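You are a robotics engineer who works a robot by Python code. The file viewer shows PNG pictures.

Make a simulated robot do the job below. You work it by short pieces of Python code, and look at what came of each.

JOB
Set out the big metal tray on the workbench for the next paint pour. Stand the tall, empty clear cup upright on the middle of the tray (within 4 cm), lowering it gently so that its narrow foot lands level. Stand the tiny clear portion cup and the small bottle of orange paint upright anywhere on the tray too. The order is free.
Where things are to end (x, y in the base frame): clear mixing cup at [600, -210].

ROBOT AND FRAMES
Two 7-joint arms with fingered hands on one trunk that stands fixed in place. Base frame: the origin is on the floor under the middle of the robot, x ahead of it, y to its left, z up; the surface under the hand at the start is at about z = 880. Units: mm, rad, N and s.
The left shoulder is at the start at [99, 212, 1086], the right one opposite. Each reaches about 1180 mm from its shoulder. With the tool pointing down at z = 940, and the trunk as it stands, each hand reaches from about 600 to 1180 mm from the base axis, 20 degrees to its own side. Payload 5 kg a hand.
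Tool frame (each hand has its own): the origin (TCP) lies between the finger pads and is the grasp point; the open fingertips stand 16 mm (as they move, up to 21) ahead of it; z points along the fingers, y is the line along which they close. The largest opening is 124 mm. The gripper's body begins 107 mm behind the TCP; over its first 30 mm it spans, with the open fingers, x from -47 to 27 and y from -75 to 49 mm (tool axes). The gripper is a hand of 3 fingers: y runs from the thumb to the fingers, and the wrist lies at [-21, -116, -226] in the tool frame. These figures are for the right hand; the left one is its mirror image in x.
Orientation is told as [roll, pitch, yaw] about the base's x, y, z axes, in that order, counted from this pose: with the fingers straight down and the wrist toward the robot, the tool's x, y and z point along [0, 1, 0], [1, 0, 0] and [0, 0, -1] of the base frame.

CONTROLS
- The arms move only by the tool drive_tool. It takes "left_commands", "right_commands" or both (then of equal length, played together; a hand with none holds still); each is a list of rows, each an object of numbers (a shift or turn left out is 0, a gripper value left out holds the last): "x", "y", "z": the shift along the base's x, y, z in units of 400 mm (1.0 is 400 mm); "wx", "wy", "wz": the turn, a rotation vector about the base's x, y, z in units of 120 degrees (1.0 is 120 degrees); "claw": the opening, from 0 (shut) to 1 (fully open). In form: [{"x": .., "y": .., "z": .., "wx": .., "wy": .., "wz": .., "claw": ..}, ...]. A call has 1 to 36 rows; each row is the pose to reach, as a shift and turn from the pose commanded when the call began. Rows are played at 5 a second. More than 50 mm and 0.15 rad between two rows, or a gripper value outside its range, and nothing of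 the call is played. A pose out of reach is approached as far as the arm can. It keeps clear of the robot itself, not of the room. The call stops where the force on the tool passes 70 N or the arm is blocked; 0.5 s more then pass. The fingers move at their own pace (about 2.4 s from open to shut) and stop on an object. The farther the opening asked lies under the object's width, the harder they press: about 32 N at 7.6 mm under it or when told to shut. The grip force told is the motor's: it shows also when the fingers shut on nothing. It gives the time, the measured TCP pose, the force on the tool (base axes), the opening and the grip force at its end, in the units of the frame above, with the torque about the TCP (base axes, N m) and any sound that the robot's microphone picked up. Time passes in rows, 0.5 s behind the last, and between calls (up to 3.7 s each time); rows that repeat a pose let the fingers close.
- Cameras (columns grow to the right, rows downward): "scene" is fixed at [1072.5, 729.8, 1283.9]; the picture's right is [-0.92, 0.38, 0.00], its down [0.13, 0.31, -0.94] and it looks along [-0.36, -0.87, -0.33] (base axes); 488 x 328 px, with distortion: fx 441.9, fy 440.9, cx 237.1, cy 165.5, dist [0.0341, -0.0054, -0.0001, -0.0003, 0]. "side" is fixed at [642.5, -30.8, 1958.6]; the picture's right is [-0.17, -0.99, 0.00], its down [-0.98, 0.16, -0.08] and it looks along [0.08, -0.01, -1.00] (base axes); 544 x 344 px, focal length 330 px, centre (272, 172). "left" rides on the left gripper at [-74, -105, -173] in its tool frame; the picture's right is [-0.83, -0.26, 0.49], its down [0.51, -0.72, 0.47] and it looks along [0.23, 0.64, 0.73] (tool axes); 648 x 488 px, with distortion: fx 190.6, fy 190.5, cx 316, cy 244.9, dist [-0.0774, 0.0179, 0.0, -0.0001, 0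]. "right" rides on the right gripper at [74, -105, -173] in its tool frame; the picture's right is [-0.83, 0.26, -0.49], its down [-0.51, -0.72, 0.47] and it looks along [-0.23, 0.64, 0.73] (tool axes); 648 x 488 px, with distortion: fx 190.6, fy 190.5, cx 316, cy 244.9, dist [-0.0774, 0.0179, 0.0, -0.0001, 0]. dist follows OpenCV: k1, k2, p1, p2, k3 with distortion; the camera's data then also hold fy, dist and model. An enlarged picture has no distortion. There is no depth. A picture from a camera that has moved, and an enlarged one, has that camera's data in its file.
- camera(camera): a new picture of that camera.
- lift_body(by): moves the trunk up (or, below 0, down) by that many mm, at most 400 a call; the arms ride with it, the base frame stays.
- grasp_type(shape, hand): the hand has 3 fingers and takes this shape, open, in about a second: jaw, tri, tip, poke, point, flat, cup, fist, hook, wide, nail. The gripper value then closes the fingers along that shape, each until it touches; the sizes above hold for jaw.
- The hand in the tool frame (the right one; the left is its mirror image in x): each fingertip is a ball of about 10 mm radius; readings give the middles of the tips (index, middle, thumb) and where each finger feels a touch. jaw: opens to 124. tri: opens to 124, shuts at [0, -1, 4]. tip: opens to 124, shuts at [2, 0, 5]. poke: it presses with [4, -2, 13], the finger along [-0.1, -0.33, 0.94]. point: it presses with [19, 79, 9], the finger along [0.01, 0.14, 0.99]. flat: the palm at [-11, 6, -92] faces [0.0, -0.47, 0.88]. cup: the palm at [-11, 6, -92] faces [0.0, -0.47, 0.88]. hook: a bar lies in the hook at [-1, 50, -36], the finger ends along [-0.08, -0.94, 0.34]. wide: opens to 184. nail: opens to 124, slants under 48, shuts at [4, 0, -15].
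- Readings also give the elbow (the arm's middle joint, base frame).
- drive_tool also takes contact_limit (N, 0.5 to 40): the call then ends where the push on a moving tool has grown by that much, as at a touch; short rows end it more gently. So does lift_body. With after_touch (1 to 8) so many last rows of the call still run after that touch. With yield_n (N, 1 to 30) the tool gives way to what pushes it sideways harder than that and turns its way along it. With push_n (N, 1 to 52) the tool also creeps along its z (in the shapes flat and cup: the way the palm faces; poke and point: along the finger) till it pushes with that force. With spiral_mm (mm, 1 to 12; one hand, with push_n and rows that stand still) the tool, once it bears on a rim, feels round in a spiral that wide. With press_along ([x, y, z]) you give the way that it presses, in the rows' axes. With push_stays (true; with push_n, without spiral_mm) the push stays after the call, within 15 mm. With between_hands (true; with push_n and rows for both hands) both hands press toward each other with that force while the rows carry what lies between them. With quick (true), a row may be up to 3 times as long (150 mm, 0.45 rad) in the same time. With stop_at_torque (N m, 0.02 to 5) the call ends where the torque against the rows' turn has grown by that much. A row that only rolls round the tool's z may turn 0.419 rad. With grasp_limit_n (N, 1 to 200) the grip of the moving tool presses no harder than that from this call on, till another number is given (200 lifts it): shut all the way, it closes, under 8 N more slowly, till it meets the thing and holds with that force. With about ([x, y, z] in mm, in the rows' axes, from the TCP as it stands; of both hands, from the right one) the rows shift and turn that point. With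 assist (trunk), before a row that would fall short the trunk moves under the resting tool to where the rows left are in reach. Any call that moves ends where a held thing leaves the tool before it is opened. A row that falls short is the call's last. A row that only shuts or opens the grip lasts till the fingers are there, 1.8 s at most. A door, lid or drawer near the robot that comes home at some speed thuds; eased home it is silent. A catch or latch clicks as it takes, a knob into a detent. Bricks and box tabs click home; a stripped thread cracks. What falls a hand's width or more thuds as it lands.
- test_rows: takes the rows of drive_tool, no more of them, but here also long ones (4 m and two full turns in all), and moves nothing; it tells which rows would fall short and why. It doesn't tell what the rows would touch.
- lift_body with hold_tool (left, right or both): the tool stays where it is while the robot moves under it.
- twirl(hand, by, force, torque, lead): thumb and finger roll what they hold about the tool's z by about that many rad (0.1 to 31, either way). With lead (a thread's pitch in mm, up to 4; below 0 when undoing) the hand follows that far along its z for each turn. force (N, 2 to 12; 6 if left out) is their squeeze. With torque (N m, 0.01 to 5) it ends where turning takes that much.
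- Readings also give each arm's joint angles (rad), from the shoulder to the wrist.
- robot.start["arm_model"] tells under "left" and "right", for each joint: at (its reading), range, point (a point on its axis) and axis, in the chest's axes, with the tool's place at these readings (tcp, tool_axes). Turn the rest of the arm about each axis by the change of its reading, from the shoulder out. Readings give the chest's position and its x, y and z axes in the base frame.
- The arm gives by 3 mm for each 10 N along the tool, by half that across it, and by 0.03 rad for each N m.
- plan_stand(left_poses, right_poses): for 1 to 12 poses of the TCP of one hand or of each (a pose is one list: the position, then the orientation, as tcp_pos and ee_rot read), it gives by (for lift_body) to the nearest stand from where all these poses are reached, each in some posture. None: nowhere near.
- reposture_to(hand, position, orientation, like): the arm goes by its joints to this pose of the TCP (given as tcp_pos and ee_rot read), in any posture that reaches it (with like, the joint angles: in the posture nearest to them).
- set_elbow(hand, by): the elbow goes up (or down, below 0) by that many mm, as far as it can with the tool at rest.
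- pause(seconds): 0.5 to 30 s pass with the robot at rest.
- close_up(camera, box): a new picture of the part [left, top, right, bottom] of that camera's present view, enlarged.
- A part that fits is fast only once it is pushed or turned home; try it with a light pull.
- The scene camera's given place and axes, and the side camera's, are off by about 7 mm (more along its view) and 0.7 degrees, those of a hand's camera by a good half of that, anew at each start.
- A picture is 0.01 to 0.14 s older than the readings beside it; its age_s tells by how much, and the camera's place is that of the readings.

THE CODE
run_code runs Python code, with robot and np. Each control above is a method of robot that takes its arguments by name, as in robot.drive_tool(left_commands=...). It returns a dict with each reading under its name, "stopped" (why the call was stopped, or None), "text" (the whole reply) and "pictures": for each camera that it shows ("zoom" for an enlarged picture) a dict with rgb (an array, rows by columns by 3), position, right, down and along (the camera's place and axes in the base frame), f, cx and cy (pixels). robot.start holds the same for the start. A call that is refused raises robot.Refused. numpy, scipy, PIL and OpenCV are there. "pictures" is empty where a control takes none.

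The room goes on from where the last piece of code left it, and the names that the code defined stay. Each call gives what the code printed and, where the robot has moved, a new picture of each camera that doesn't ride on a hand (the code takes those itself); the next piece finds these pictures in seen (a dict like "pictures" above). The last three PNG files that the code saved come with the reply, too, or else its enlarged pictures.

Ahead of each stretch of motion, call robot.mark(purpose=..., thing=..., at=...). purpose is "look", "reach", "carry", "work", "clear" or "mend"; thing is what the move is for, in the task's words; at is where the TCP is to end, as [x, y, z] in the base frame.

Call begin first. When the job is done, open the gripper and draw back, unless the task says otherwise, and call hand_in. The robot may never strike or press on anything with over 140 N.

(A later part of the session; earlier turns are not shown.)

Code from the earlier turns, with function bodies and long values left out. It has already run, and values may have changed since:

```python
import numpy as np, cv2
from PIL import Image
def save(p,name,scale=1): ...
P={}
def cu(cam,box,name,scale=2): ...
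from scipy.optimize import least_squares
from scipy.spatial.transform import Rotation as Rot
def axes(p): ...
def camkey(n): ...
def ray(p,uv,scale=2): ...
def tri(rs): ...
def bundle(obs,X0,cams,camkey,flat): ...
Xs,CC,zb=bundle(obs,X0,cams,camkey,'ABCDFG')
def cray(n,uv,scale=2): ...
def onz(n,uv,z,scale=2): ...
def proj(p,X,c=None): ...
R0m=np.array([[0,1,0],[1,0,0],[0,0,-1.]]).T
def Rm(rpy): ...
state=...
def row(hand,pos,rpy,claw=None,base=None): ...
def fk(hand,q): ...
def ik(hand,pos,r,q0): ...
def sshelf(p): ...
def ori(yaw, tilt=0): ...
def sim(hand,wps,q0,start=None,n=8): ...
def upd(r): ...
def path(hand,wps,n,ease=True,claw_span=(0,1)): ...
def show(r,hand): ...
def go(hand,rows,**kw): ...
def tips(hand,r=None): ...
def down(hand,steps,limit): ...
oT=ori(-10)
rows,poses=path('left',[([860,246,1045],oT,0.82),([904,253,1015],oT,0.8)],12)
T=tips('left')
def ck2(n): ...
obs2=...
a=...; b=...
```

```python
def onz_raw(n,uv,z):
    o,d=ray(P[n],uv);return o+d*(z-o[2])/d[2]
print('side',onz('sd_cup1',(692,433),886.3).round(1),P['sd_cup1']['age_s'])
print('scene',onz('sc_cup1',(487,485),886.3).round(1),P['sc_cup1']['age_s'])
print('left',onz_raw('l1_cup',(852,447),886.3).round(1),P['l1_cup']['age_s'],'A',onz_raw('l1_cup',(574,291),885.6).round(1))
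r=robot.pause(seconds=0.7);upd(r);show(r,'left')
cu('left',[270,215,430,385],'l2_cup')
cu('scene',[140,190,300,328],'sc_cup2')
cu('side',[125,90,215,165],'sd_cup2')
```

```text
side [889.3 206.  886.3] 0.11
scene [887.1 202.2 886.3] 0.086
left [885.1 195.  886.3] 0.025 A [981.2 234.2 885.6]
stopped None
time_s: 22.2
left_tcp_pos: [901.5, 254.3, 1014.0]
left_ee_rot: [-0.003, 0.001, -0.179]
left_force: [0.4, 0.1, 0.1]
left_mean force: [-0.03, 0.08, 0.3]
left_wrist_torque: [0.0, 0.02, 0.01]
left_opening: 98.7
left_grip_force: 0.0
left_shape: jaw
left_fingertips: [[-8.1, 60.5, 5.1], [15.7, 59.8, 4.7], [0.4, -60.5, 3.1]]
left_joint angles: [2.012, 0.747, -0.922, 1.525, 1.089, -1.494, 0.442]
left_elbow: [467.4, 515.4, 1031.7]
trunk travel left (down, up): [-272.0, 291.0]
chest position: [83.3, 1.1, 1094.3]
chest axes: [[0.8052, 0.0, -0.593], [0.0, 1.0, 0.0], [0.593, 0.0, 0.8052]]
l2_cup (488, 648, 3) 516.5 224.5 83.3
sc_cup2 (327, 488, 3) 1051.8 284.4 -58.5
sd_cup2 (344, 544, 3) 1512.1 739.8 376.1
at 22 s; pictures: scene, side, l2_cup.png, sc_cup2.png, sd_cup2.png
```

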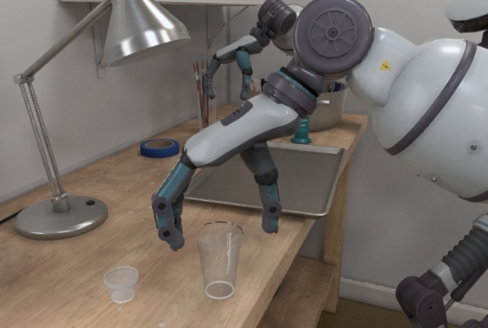

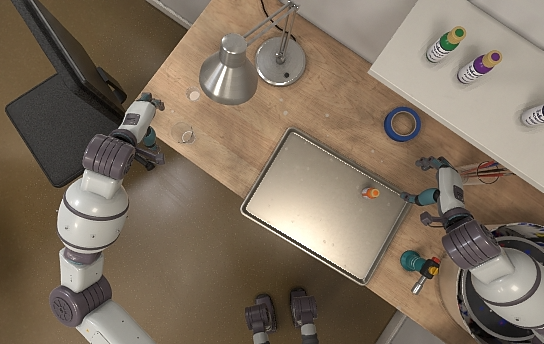

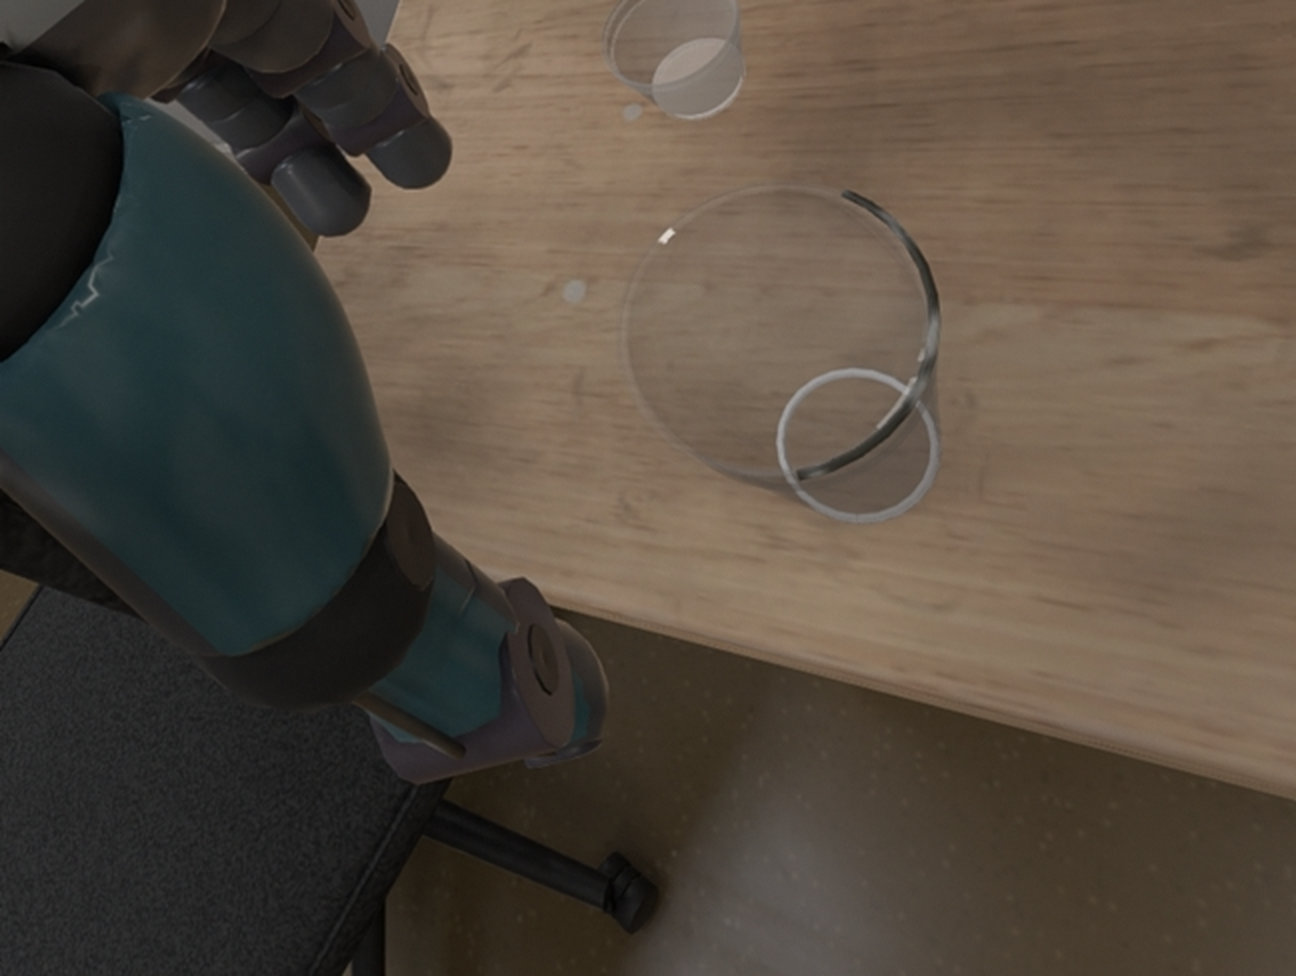

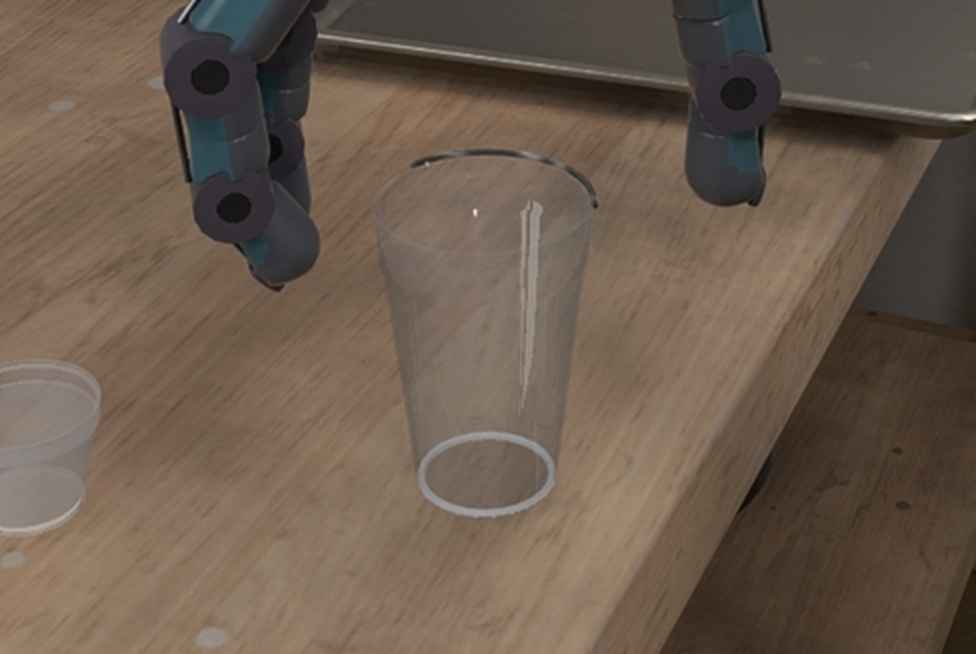

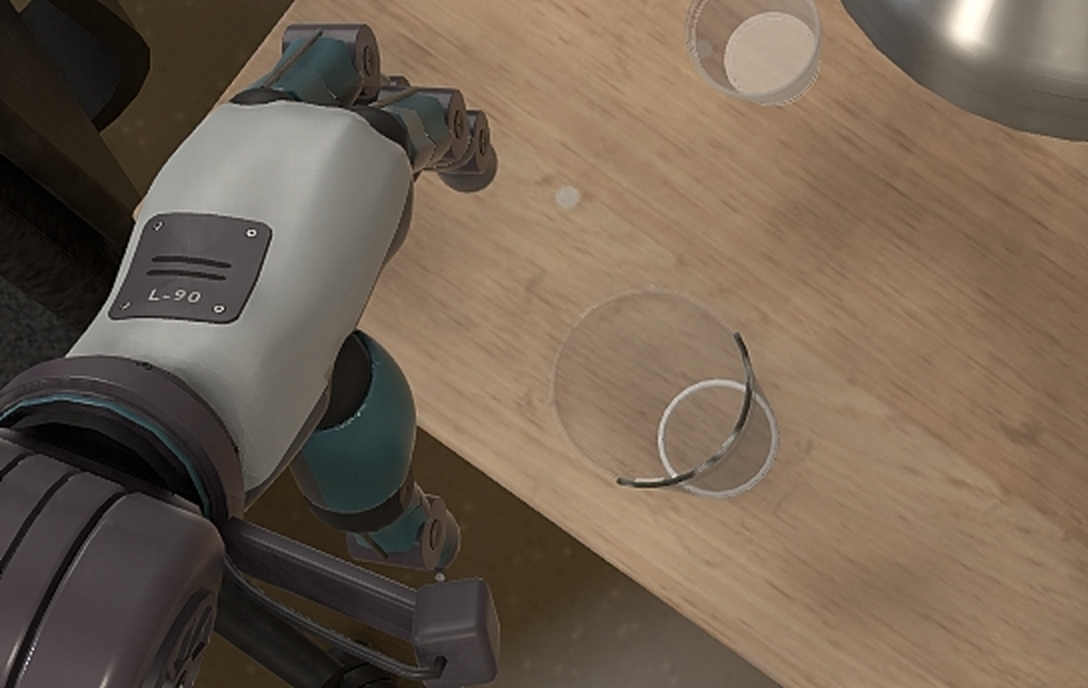

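```python
fs=onz('sd_cup2',(717,439),886.3);fc=onz('sc_cup2',(487,474),886.3);fl=onz_raw('l2_cup',(859,445),886.3)
print(fs.round(1),fc.round(1),fl.round(1))
print(tri([cray('sd_cup2',(654,387)),cray('sc_cup2',(485,203)),ray(P['l2_cup'],(781,333))]))
assert np.linalg.norm(fs-fl)<6
cT=(fs+fc+2*fl)/4;print(cT)
xt=(oT.as_matrix()@R0m)[:,0]
gT=np.r_[cT[:2],968]-2*xt
rows,poses=path('left',[([889,210,1000],oT),(gT,oT)],8)
robot.mark(purpose='reach',thing='tall clear mixing cup',at=[float(v) for v in gT.round()])
r=go('left',rows)
print(tips('left').round(1))
cu('left',[270,215,430,385],'l3_cup')
cu('scene',[140,190,300,328],'sc_cup3')
cu('side',[125,90,215,165],'sd_cup3')
```

```text
[885.7 197.5 886.3] [885.1 196.8 886.3] [884.4 193.3 886.3]
(array([883.27827053, 194.18858763, 979.7102168 ]), [2.1, 0.2, 2.2])
[884.91896287 195.20864682 886.3       ]
max step 13.1 0.002
stopped None
time_s: 24.3
left_tcp_pos: [885.9, 191.6, 970.3]
left_ee_rot: [-0.003, -0.002, -0.166]
left_force: [0.4, 0.0, -0.4]
left_wrist_torque: [-0.02, 0.01, -0.02]
left_opening: 98.7
left_grip_force: 0.1
left_shape: jaw
left_fingertips: [[-8.1, 60.5, 5.1], [15.7, 59.8, 4.7], [0.4, -60.5, 3.1]]
left_joint angles: [1.951, 0.707, -0.958, 1.627, 1.012, -1.484, 0.578]
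left_elbow: [473.2, 498.0, 1007.3]
left joints allow a turn about the tool's z of: [2.269, -2.793]
trunk travel left (down, up): [-272.0, 291.0]
chest position: [82.8, 0.5, 1096.6]
chest axes: [[0.8064, -0.0001, -0.5914], [0.0, 1.0, -0.0001], [0.5914, 0.0, 0.8064]]
[[944.2 173.6 965.3]
 [947.5 197.2 965.7]
 [826.3 202.  967.1]]
l3_cup (488, 648, 3) 516.5 224.5 83.3
sc_cup3 (327, 488, 3) 1051.8 284.4 -58.5
sd_cup3 (344, 544, 3) 1512.1 739.8 376.1
at 24 s; pictures: scene, side, l3_cup.png, sc_cup3.png, sd_cup3.png
```

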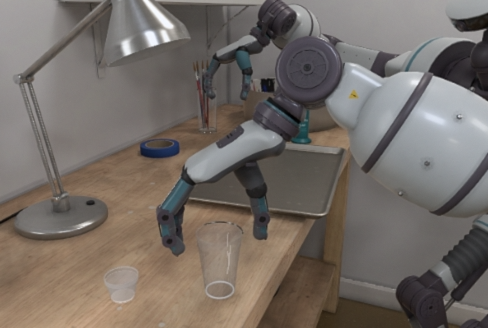

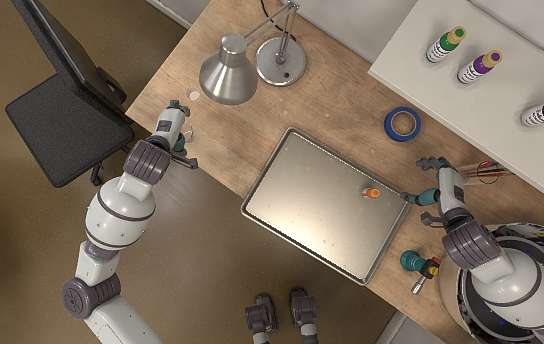

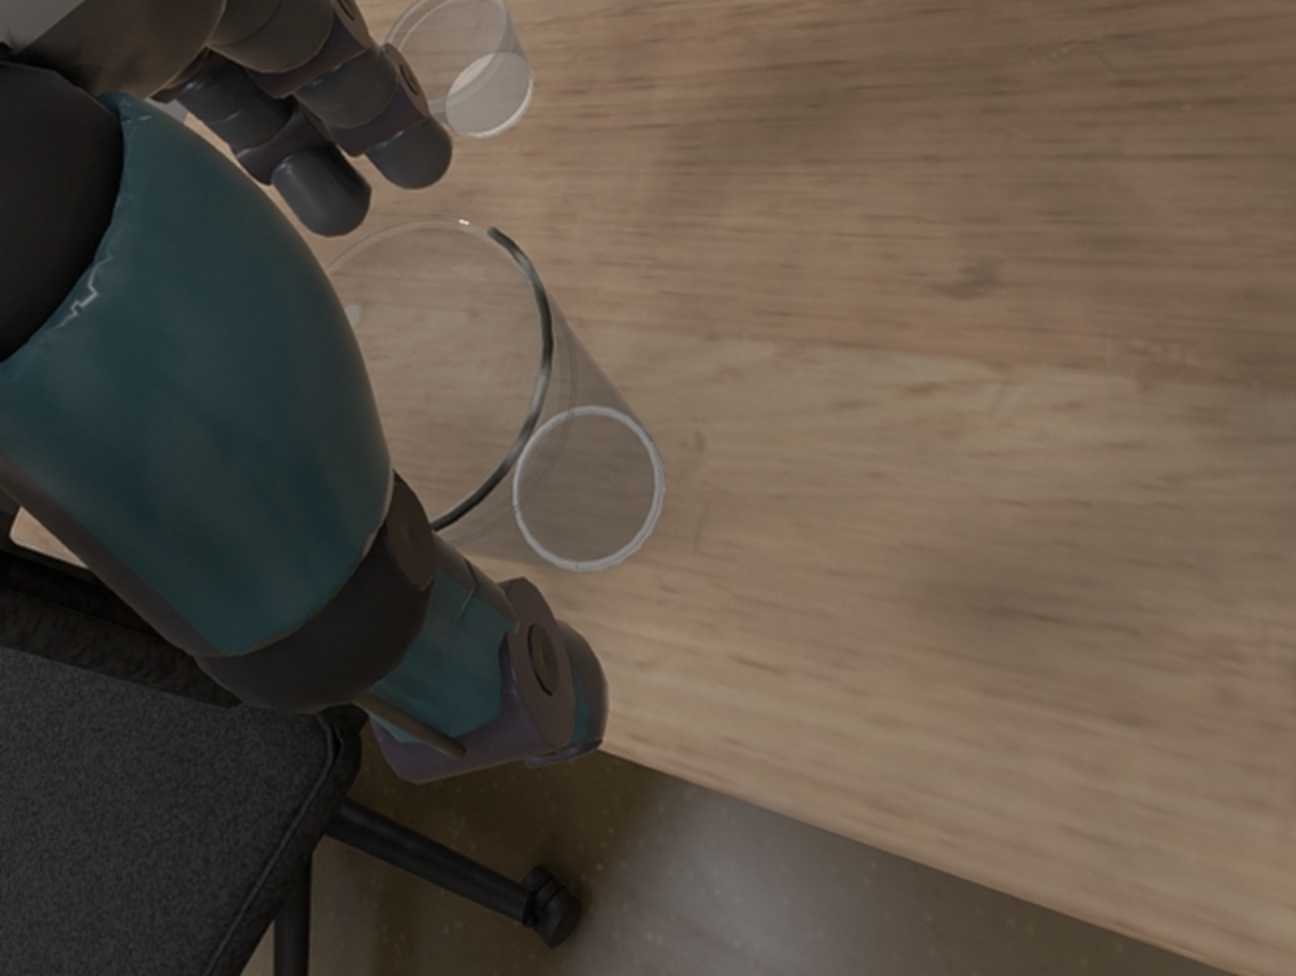

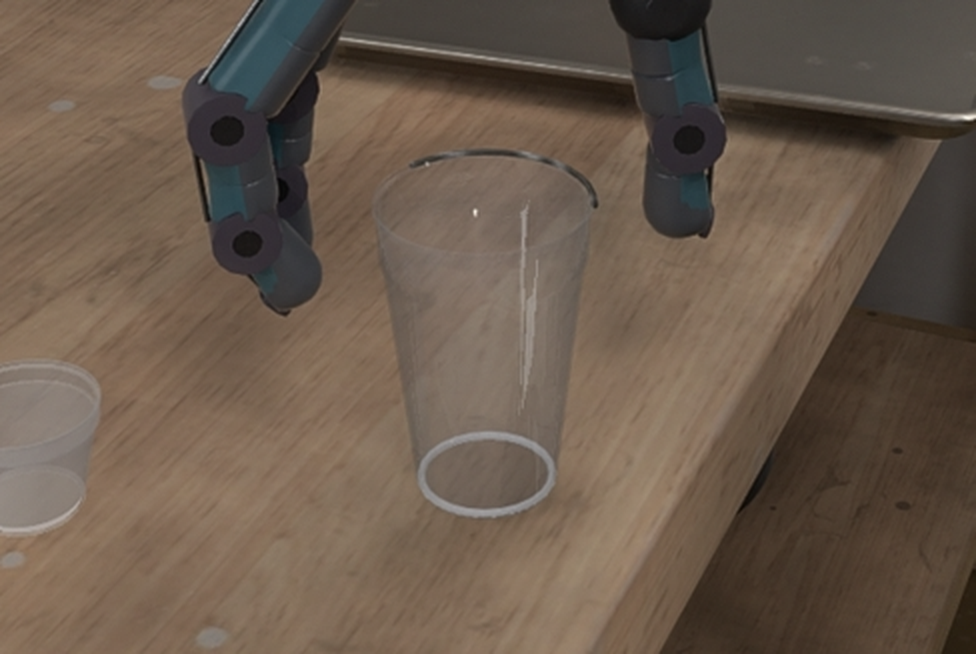

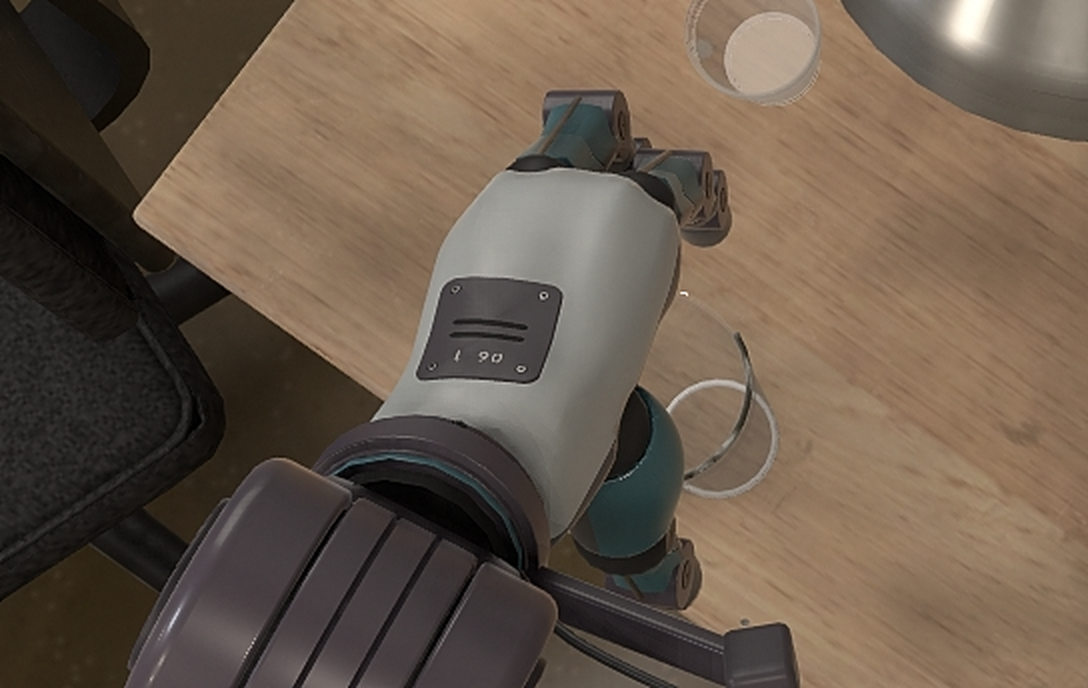

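```python
d=dict(x=-1.3/400,y=1.5/400,z=-3/400)
r=go('left',[dict(d,claw=0.68)]+[dict(d,claw=0.0)]*3,grasp_limit_n=4)
print(tips('left').round(1))
cu('left',[270,215,430,385],'l4_cup')
cu('scene',[140,190,300,328],'sc_cup4')
cu('side',[125,90,215,165],'sd_cup4')
```

```text
stopped None
time_s: 26.7
left_tcp_pos: [885.6, 193.0, 966.6]
left_ee_rot: [-0.003, -0.002, -0.166]
left_force: [-0.5, -1.2, -0.3]
left_mean force: [0.12, -0.03, -0.08]
left_wrist_torque: [0.04, 0.02, 0.01]
left_opening: 53.7
left_grip_force: 4.4
left_shape: jaw
left_fingertips: [[-8.0, 35.3, 4.8], [15.1, 35.1, 5.1], [0.4, -39.6, 4.3]]
left_touch: [[-7.4, 26.6, 4.8], [13.2, 26.9, 4.3], [1.6, -31.3, 2.0]]
left_joint angles: [1.946, 0.71, -0.956, 1.628, 1.011, -1.48, 0.578]
left_elbow: [470.9, 503.8, 1007.9]
left joints allow a turn about the tool's z of: [2.269, -2.793]
trunk travel left (down, up): [-272.0, 291.0]
chest position: [82.9, 0.4, 1096.6]
chest axes: [[0.8063, 0.0, -0.5915], [0.0, 1.0, 0.0], [0.5915, 0.0, 0.8063]]
[[919.1 179.3 961.9]
 [922.7 202.1 961.5]
 [846.6 199.9 962.2]]
l4_cup (488, 648, 3) 516.5 224.5 83.3
sc_cup4 (327, 488, 3) 1051.8 284.4 -58.5
sd_cup4 (344, 544, 3) 1512.1 739.8 376.1
at 27 s; pictures: scene, side, l4_cup.png, sc_cup4.png, sd_cup4.png
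```

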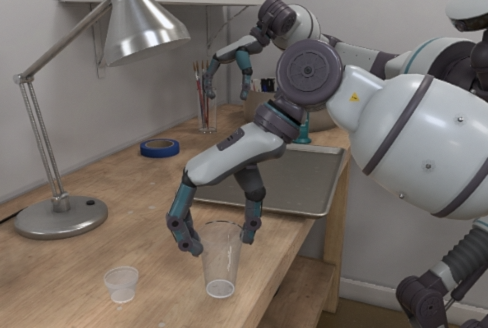

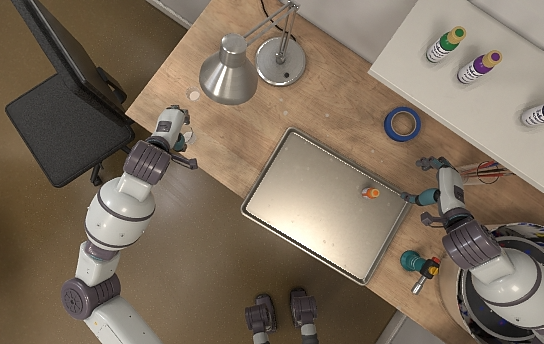

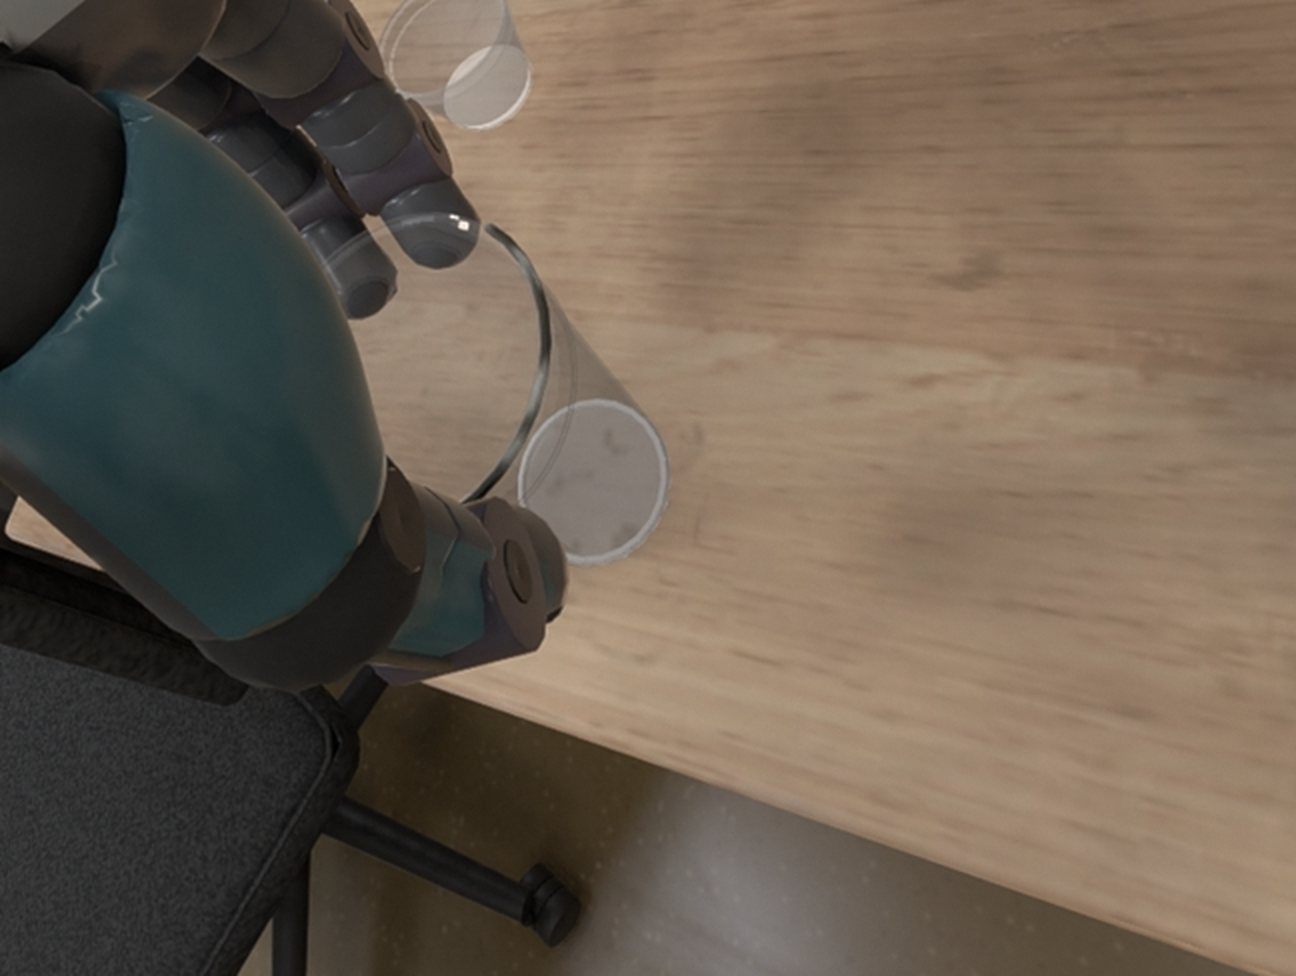

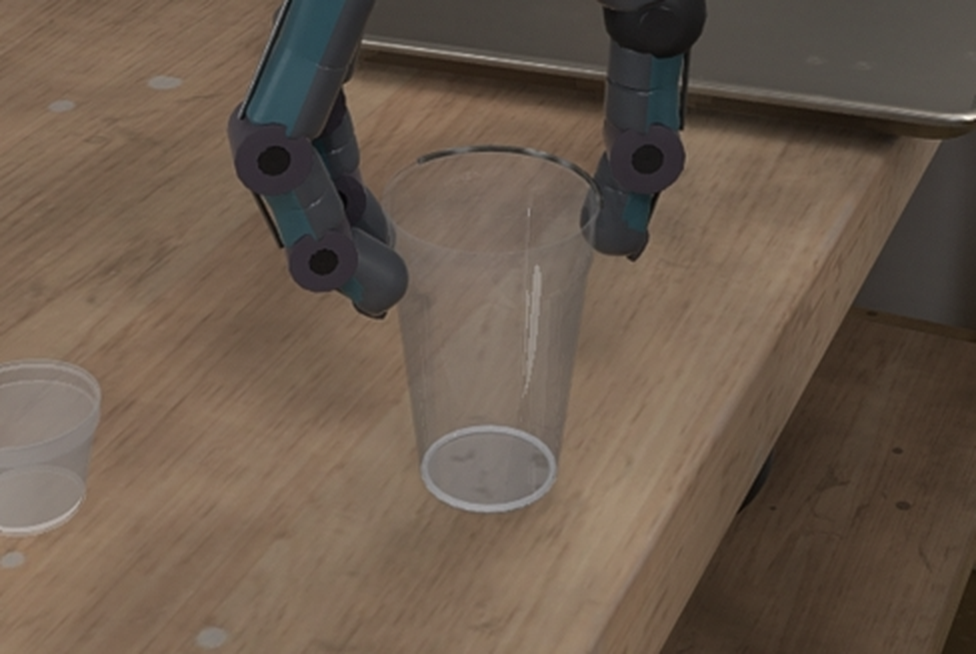

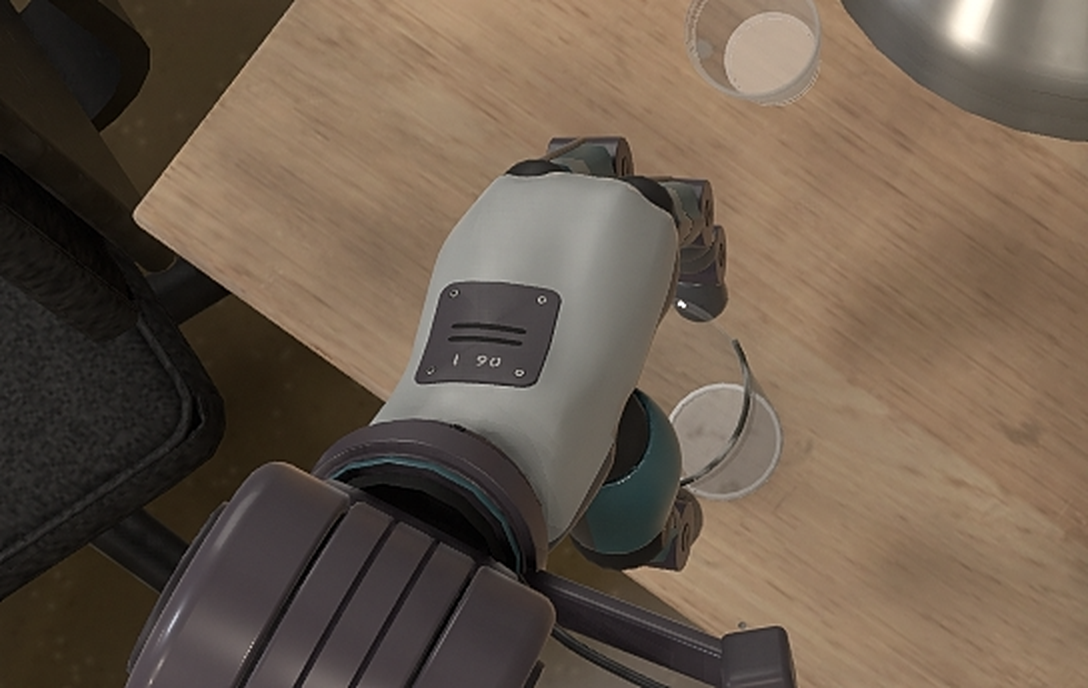

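```python
zgT=state['left'][0][2]
oT1=state['left'][1];oT2=Rot.from_euler('z',-35,degrees=True)*oT1
off=(oT2.as_matrix()@R0m)@np.array([2,-2,0])
pT=np.array([600,-210,981])-off
rows,poses=path('left',[([883,189,990],oT1),([852,145,1013],Rot.from_euler('z',-3,degrees=True)*oT1),([640,-155,1012],Rot.from_euler('z',-32,degrees=True)*oT1),(pT+[4,6,15],oT2),(pT,oT2)],24)
print(robot.test_rows(left_commands=rows)['text'])
robot.mark(purpose='carry',thing='tall clear mixing cup',at=[600,-210,969])
r=go('left',rows)
cu('left',[270,215,430,385],'l5_cup')
cu('scene',[215,110,325,195],'sc_cup5')
cu('side',[285,170,375,240],'sd_cup5')
```

```text
max step 27.7 0.042
every row is in reach
left fingertips at the last pose, as now bent (base frame): [[619.0, -243.0, 975.0], [635.0, -227.0, 975.0], [571.0, -185.0, 976.0]]
stopped None
time_s: 32.0
left_tcp_pos: [599.6, -214.5, 980.2]
left_ee_rot: [-0.003, -0.009, -0.778]
left_force: [0.1, -1.2, 0.0]
left_wrist_torque: [0.0, 0.0, 0.01]
left_opening: 53.6
left_grip_force: 3.5
left_shape: jaw
left_fingertips: [[-8.0, 35.3, 4.8], [15.1, 35.1, 5.1], [0.4, -39.6, 4.3]]
left_touch: [[-7.1, 26.5, 4.0], [12.4, 27.2, 3.6], [2.0, -30.9, 2.4]]
left_joint angles: [2.012, 0.209, -1.108, 2.007, 1.047, -1.616, 0.838]
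left_elbow: [565.4, 278.8, 1008.2]
left joints allow a turn about the tool's z of: [3.665, -2.443]
trunk travel left (down, up): [-272.0, 291.0]
chest position: [83.1, 0.3, 1096.2]
chest axes: [[0.8061, 0.0, -0.5918], [0.0001, 1.0, 0.0], [0.5918, -0.0001, 0.8061]]
l5_cup (488, 648, 3) 516.5 224.5 83.3
sc_cup5 (327, 488, 3) 1700.2 117.4 213.8
sd_cup5 (344, 544, 3) 1620.1 -13.0 9.8
at 32 s; pictures: scene, side, l5_cup.png, sc_cup5.png, sd_cup5.png
```

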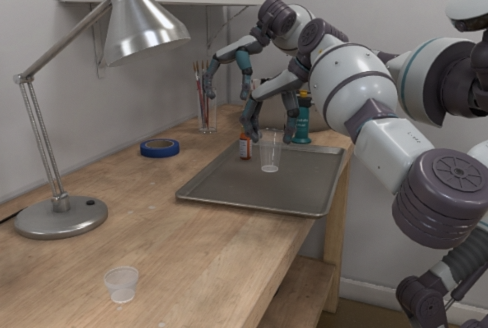

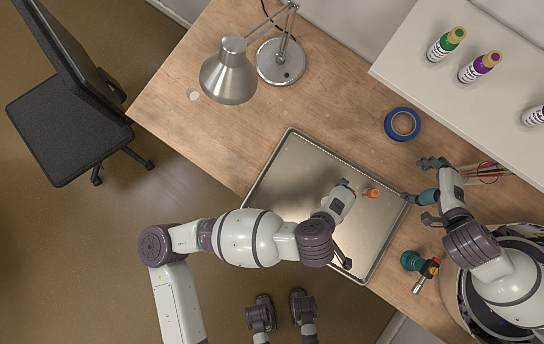

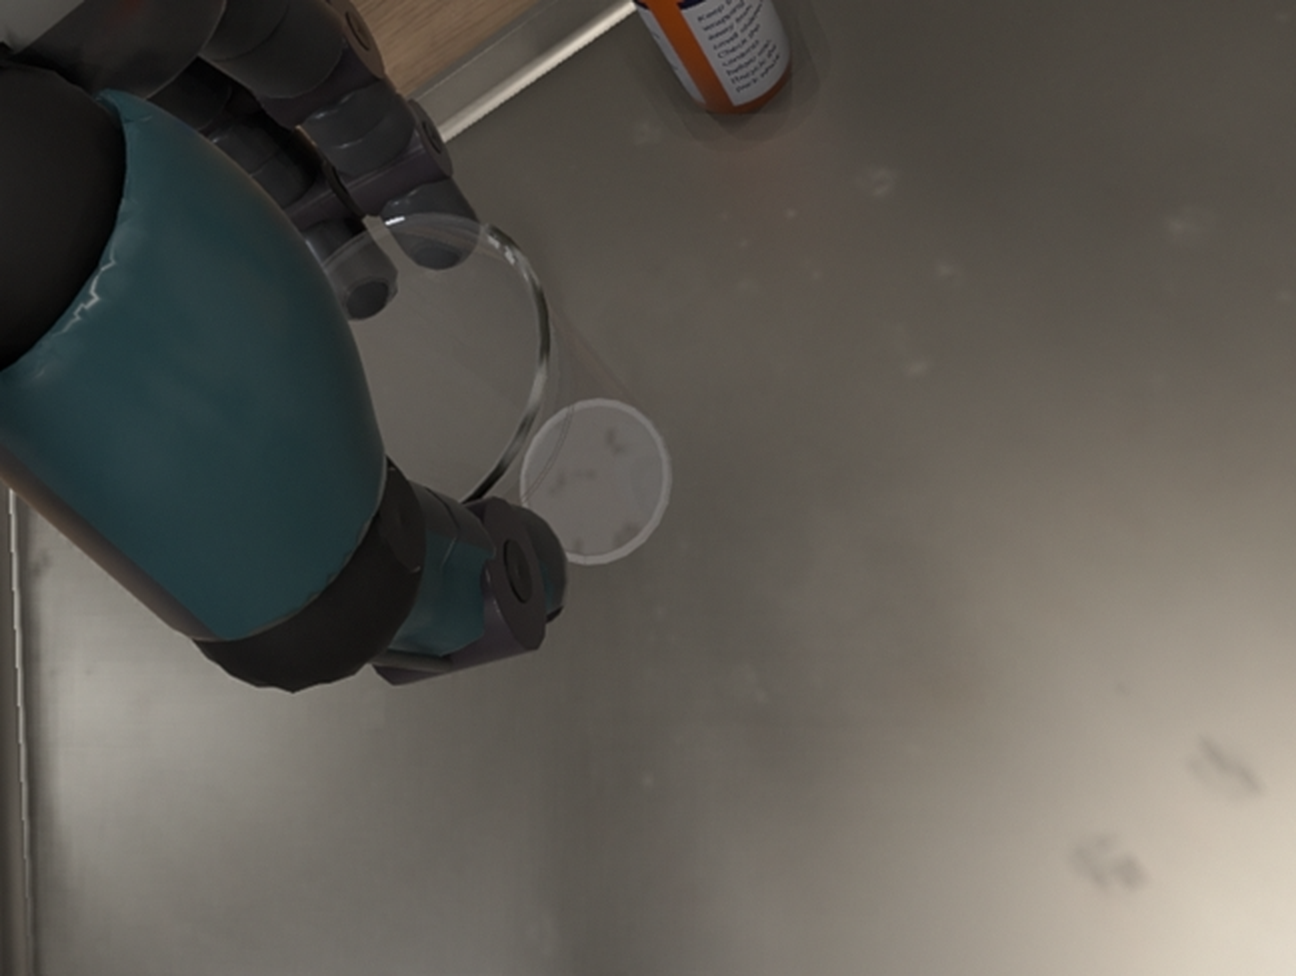

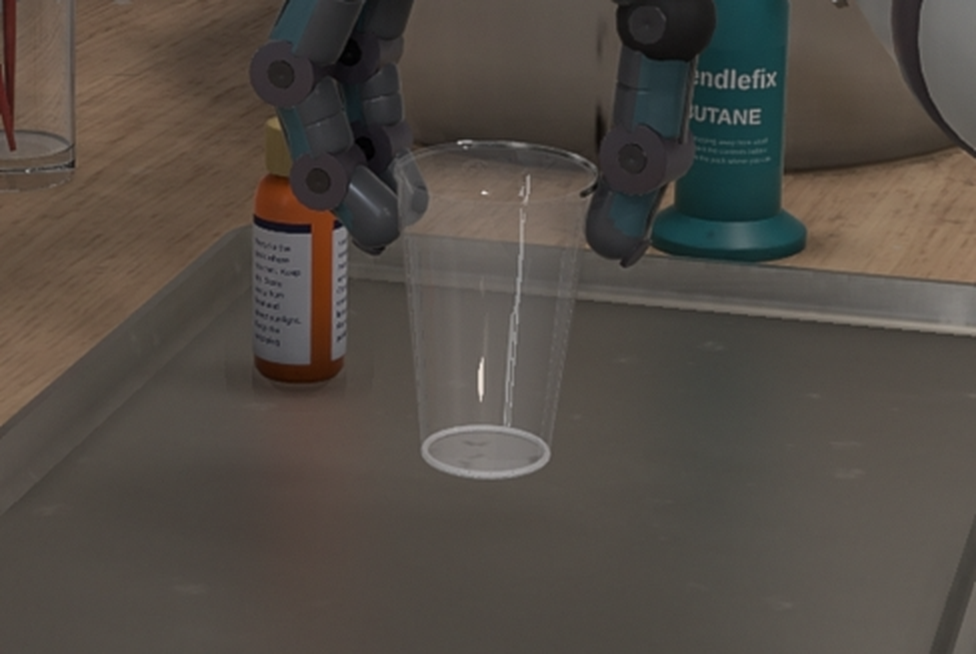

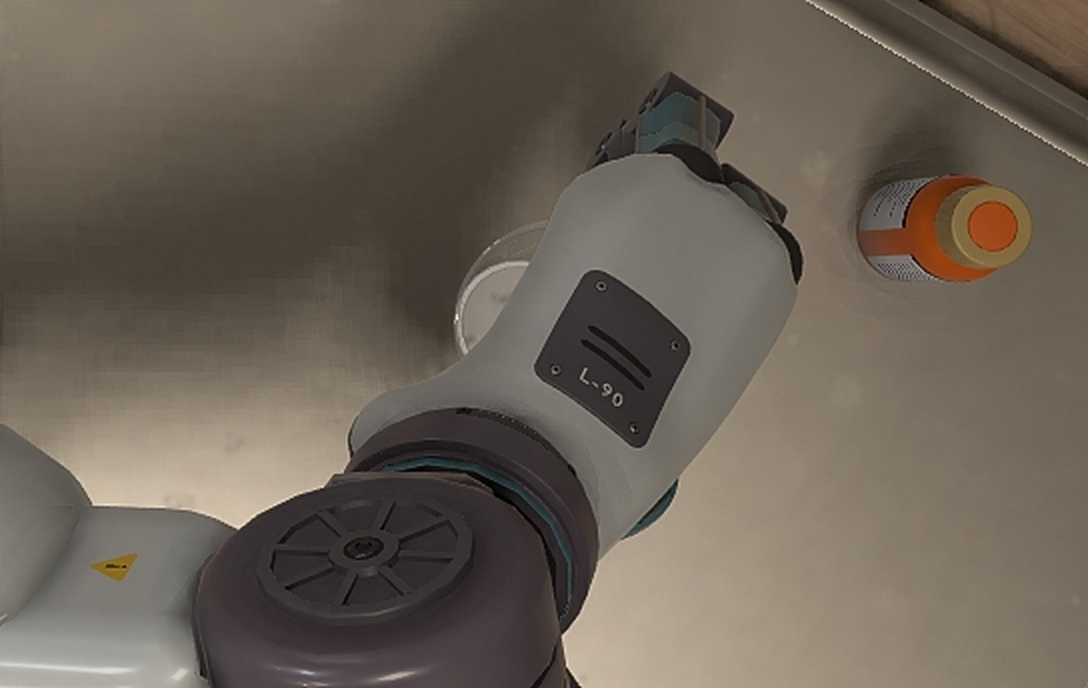

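```python
def fitcup(lname,lfoot,lrim,sname,sfoot,srim,x0,H=94.5):
    def res(x):
        f=x[:3];a=np.array([x[3],x[4],1.]);a/=np.linalg.norm(a);c=f+a*H;out=[]
        sh=np.r_[x[6:9]]
        o,d=ray(P[lname],lfoot);out+=list(np.cross(f+sh-o,d))
        for uv in lrim:
            o,d=ray(P[lname],uv);t=((c+sh-o)@a)/(d@a);out.append(np.linalg.norm(o+d*t-c-sh)-x[5])
        o,d=cray(sname,sfoot);out+=list(np.cross(f-o,d))
        o,d=cray(sname,srim);out+=list(np.cross(c-o,d))
        out+=list(sh/8)+[(x[5]-32)/2]
        return out
    s=least_squares(res,np.r_[x0,0,0,32,0,0,0]);print(s.x[:3].round(1),'lean deg x,y',np.degrees(s.x[3:5]).round(2),'r',s.x[5].round(1),s.x[6:].round(1),'cost',round(s.cost,2));return s.x
a=fitcup('l3_cup',(589,488),[(332,264),(463,222),(492,232),(530,276),(546,340),(535,410),(500,473),(433,527)],'sc_cup3',(487,474),(485,203),[885,195,886])
b=fitcup('l4_cup',(593,481),[(326,262),(456,219),(489,229),(529,276),(545,340),(535,405),(500,469),(470,500)],'sc_cup4',(489,468),(491,201),[885,195,886])
c=fitcup('l5_cup',(596,481),[(326,262),(395,219),(492,229),(530,276),(546,340),(536,405),(502,468),(470,500)],'sc_cup5',(486,451),(498,171),[600,-210,900])
im=Image.fromarray(P['l5_cup']['rgb']).resize((1296,976),Image.LANCZOS).crop((280,170,720,610)).resize((880,880),Image.LANCZOS)
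im2=Image.fromarray(P['l3_cup']['rgb']).resize((1296,976),Image.LANCZOS).crop((280,170,720,610)).resize((880,880),Image.LANCZOS)
Image.fromarray(np.hstack([np.array(im2),np.array(im)])).save('cmp.png')
cu('scene',[240,122,305,178],'sc_cup5b')
```

```text
[884.8 196.4 886.4] lean deg x,y [-0.22  0.05] r 32.0 [-0.5 -4.3  2.1] cost 0.44
[883.5 194.6 886.8] lean deg x,y [-0.65  1.18] r 31.8 [ 0.3 -3.1  2.3] cost 0.36
[ 600.  -213.2  902. ] lean deg x,y [0.06 1.5 ] r 31.5 [-3.7 -1.5  2. ] cost 0.61
sc_cup5b (327, 488, 3) 2580.2 37.5 254.1
at 32 s; pictures: cmp.png, sc_cup5b.png
```

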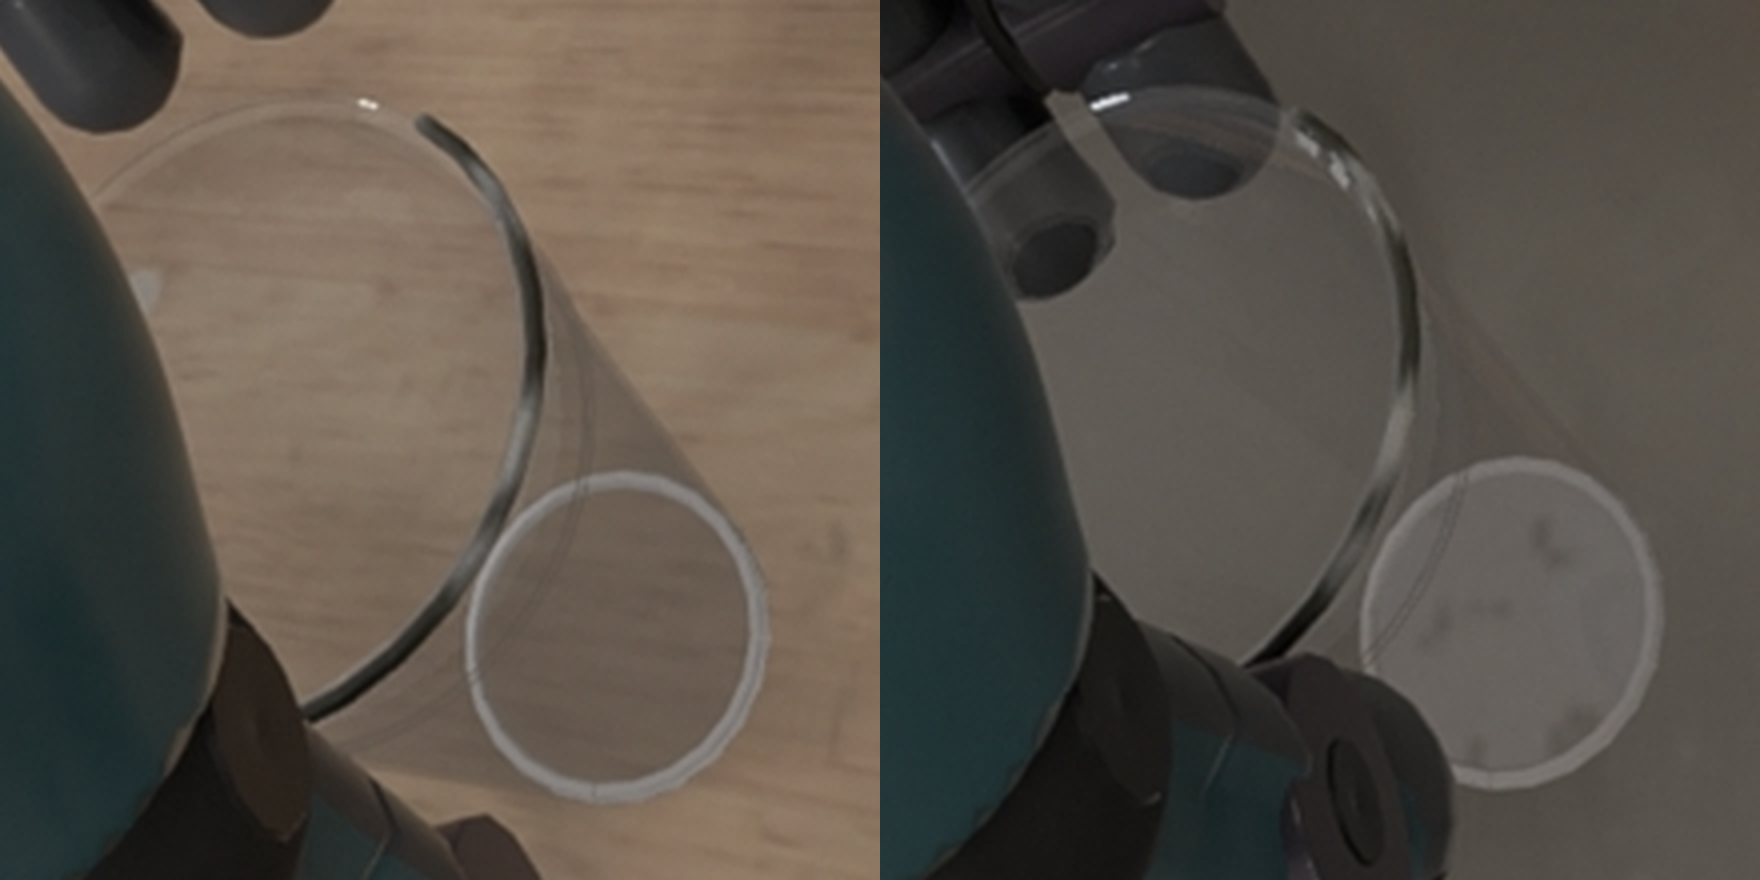

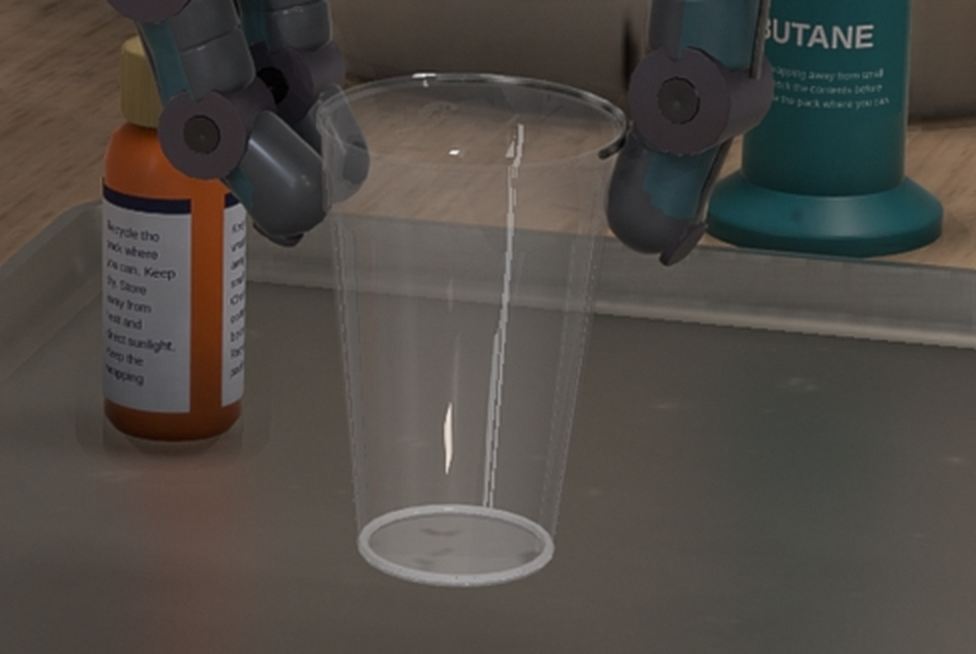

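```python
steps=[2.5,2.5,2,1.5]+[0.8]*11
rows=[]
for i,s in enumerate(np.cumsum(steps)):
    k=min(1,(i+1)/3)
    rows.append(dict(z=-float(s)/400,y=k*1.5/400,wx=k*1.5/120))
r=go('left',rows,contact_limit=1.8)
cu('left',[270,215,430,385],'l6_cup')
cu('scene',[240,122,305,178],'sc_cup6b')
cu('scene',[215,110,325,195],'sc_cup6')
```

```text
stopped stopped in row 10 (left hand): the force on the tool changed by as much as was asked; the commanded pose now lies on the row's line, as far along as the tool got
time_s: 34.5
left_tcp_pos: [599.4, -212.0, 967.9]
left_ee_rot: [0.016, 0.012, -0.778]
left_force: [-0.6, 0.4, -0.6]
left_wrist_torque: [-0.03, -0.01, -0.01]
left_opening: 53.5
left_grip_force: 4.3
left_shape: jaw
left_fingertips: [[-8.0, 35.3, 4.8], [15.1, 35.1, 5.1], [0.4, -39.6, 4.3]]
left_touch: [[-7.6, 27.6, 3.5], [13.2, 27.4, 3.5], [2.4, -31.0, 1.1]]
left_joint angles: [2.009, 0.208, -1.126, 2.005, 1.038, -1.628, 0.833]
left_elbow: [567.4, 277.6, 1002.6]
left joints allow a turn about the tool's z of: [3.665, -2.443]
trunk travel left (down, up): [-272.0, 291.0]
chest position: [83.0, 0.4, 1096.2]
chest axes: [[0.8061, 0.0, -0.5918], [0.0, 1.0, 0.0], [0.5918, 0.0, 0.8061]]
stopped in row 10 (left hand): the force on the tool changed by as much as was asked; the commanded pose now lies on the row's line, as far along as the tool got
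l6_cup (488, 648, 3) 516.5 224.5 83.3
sc_cup6b (327, 488, 3) 2580.2 37.5 254.1
sc_cup6 (327, 488, 3) 1700.2 117.4 213.8
at 35 s; pictures: scene, side, l6_cup.png, sc_cup6b.png, sc_cup6.png
```

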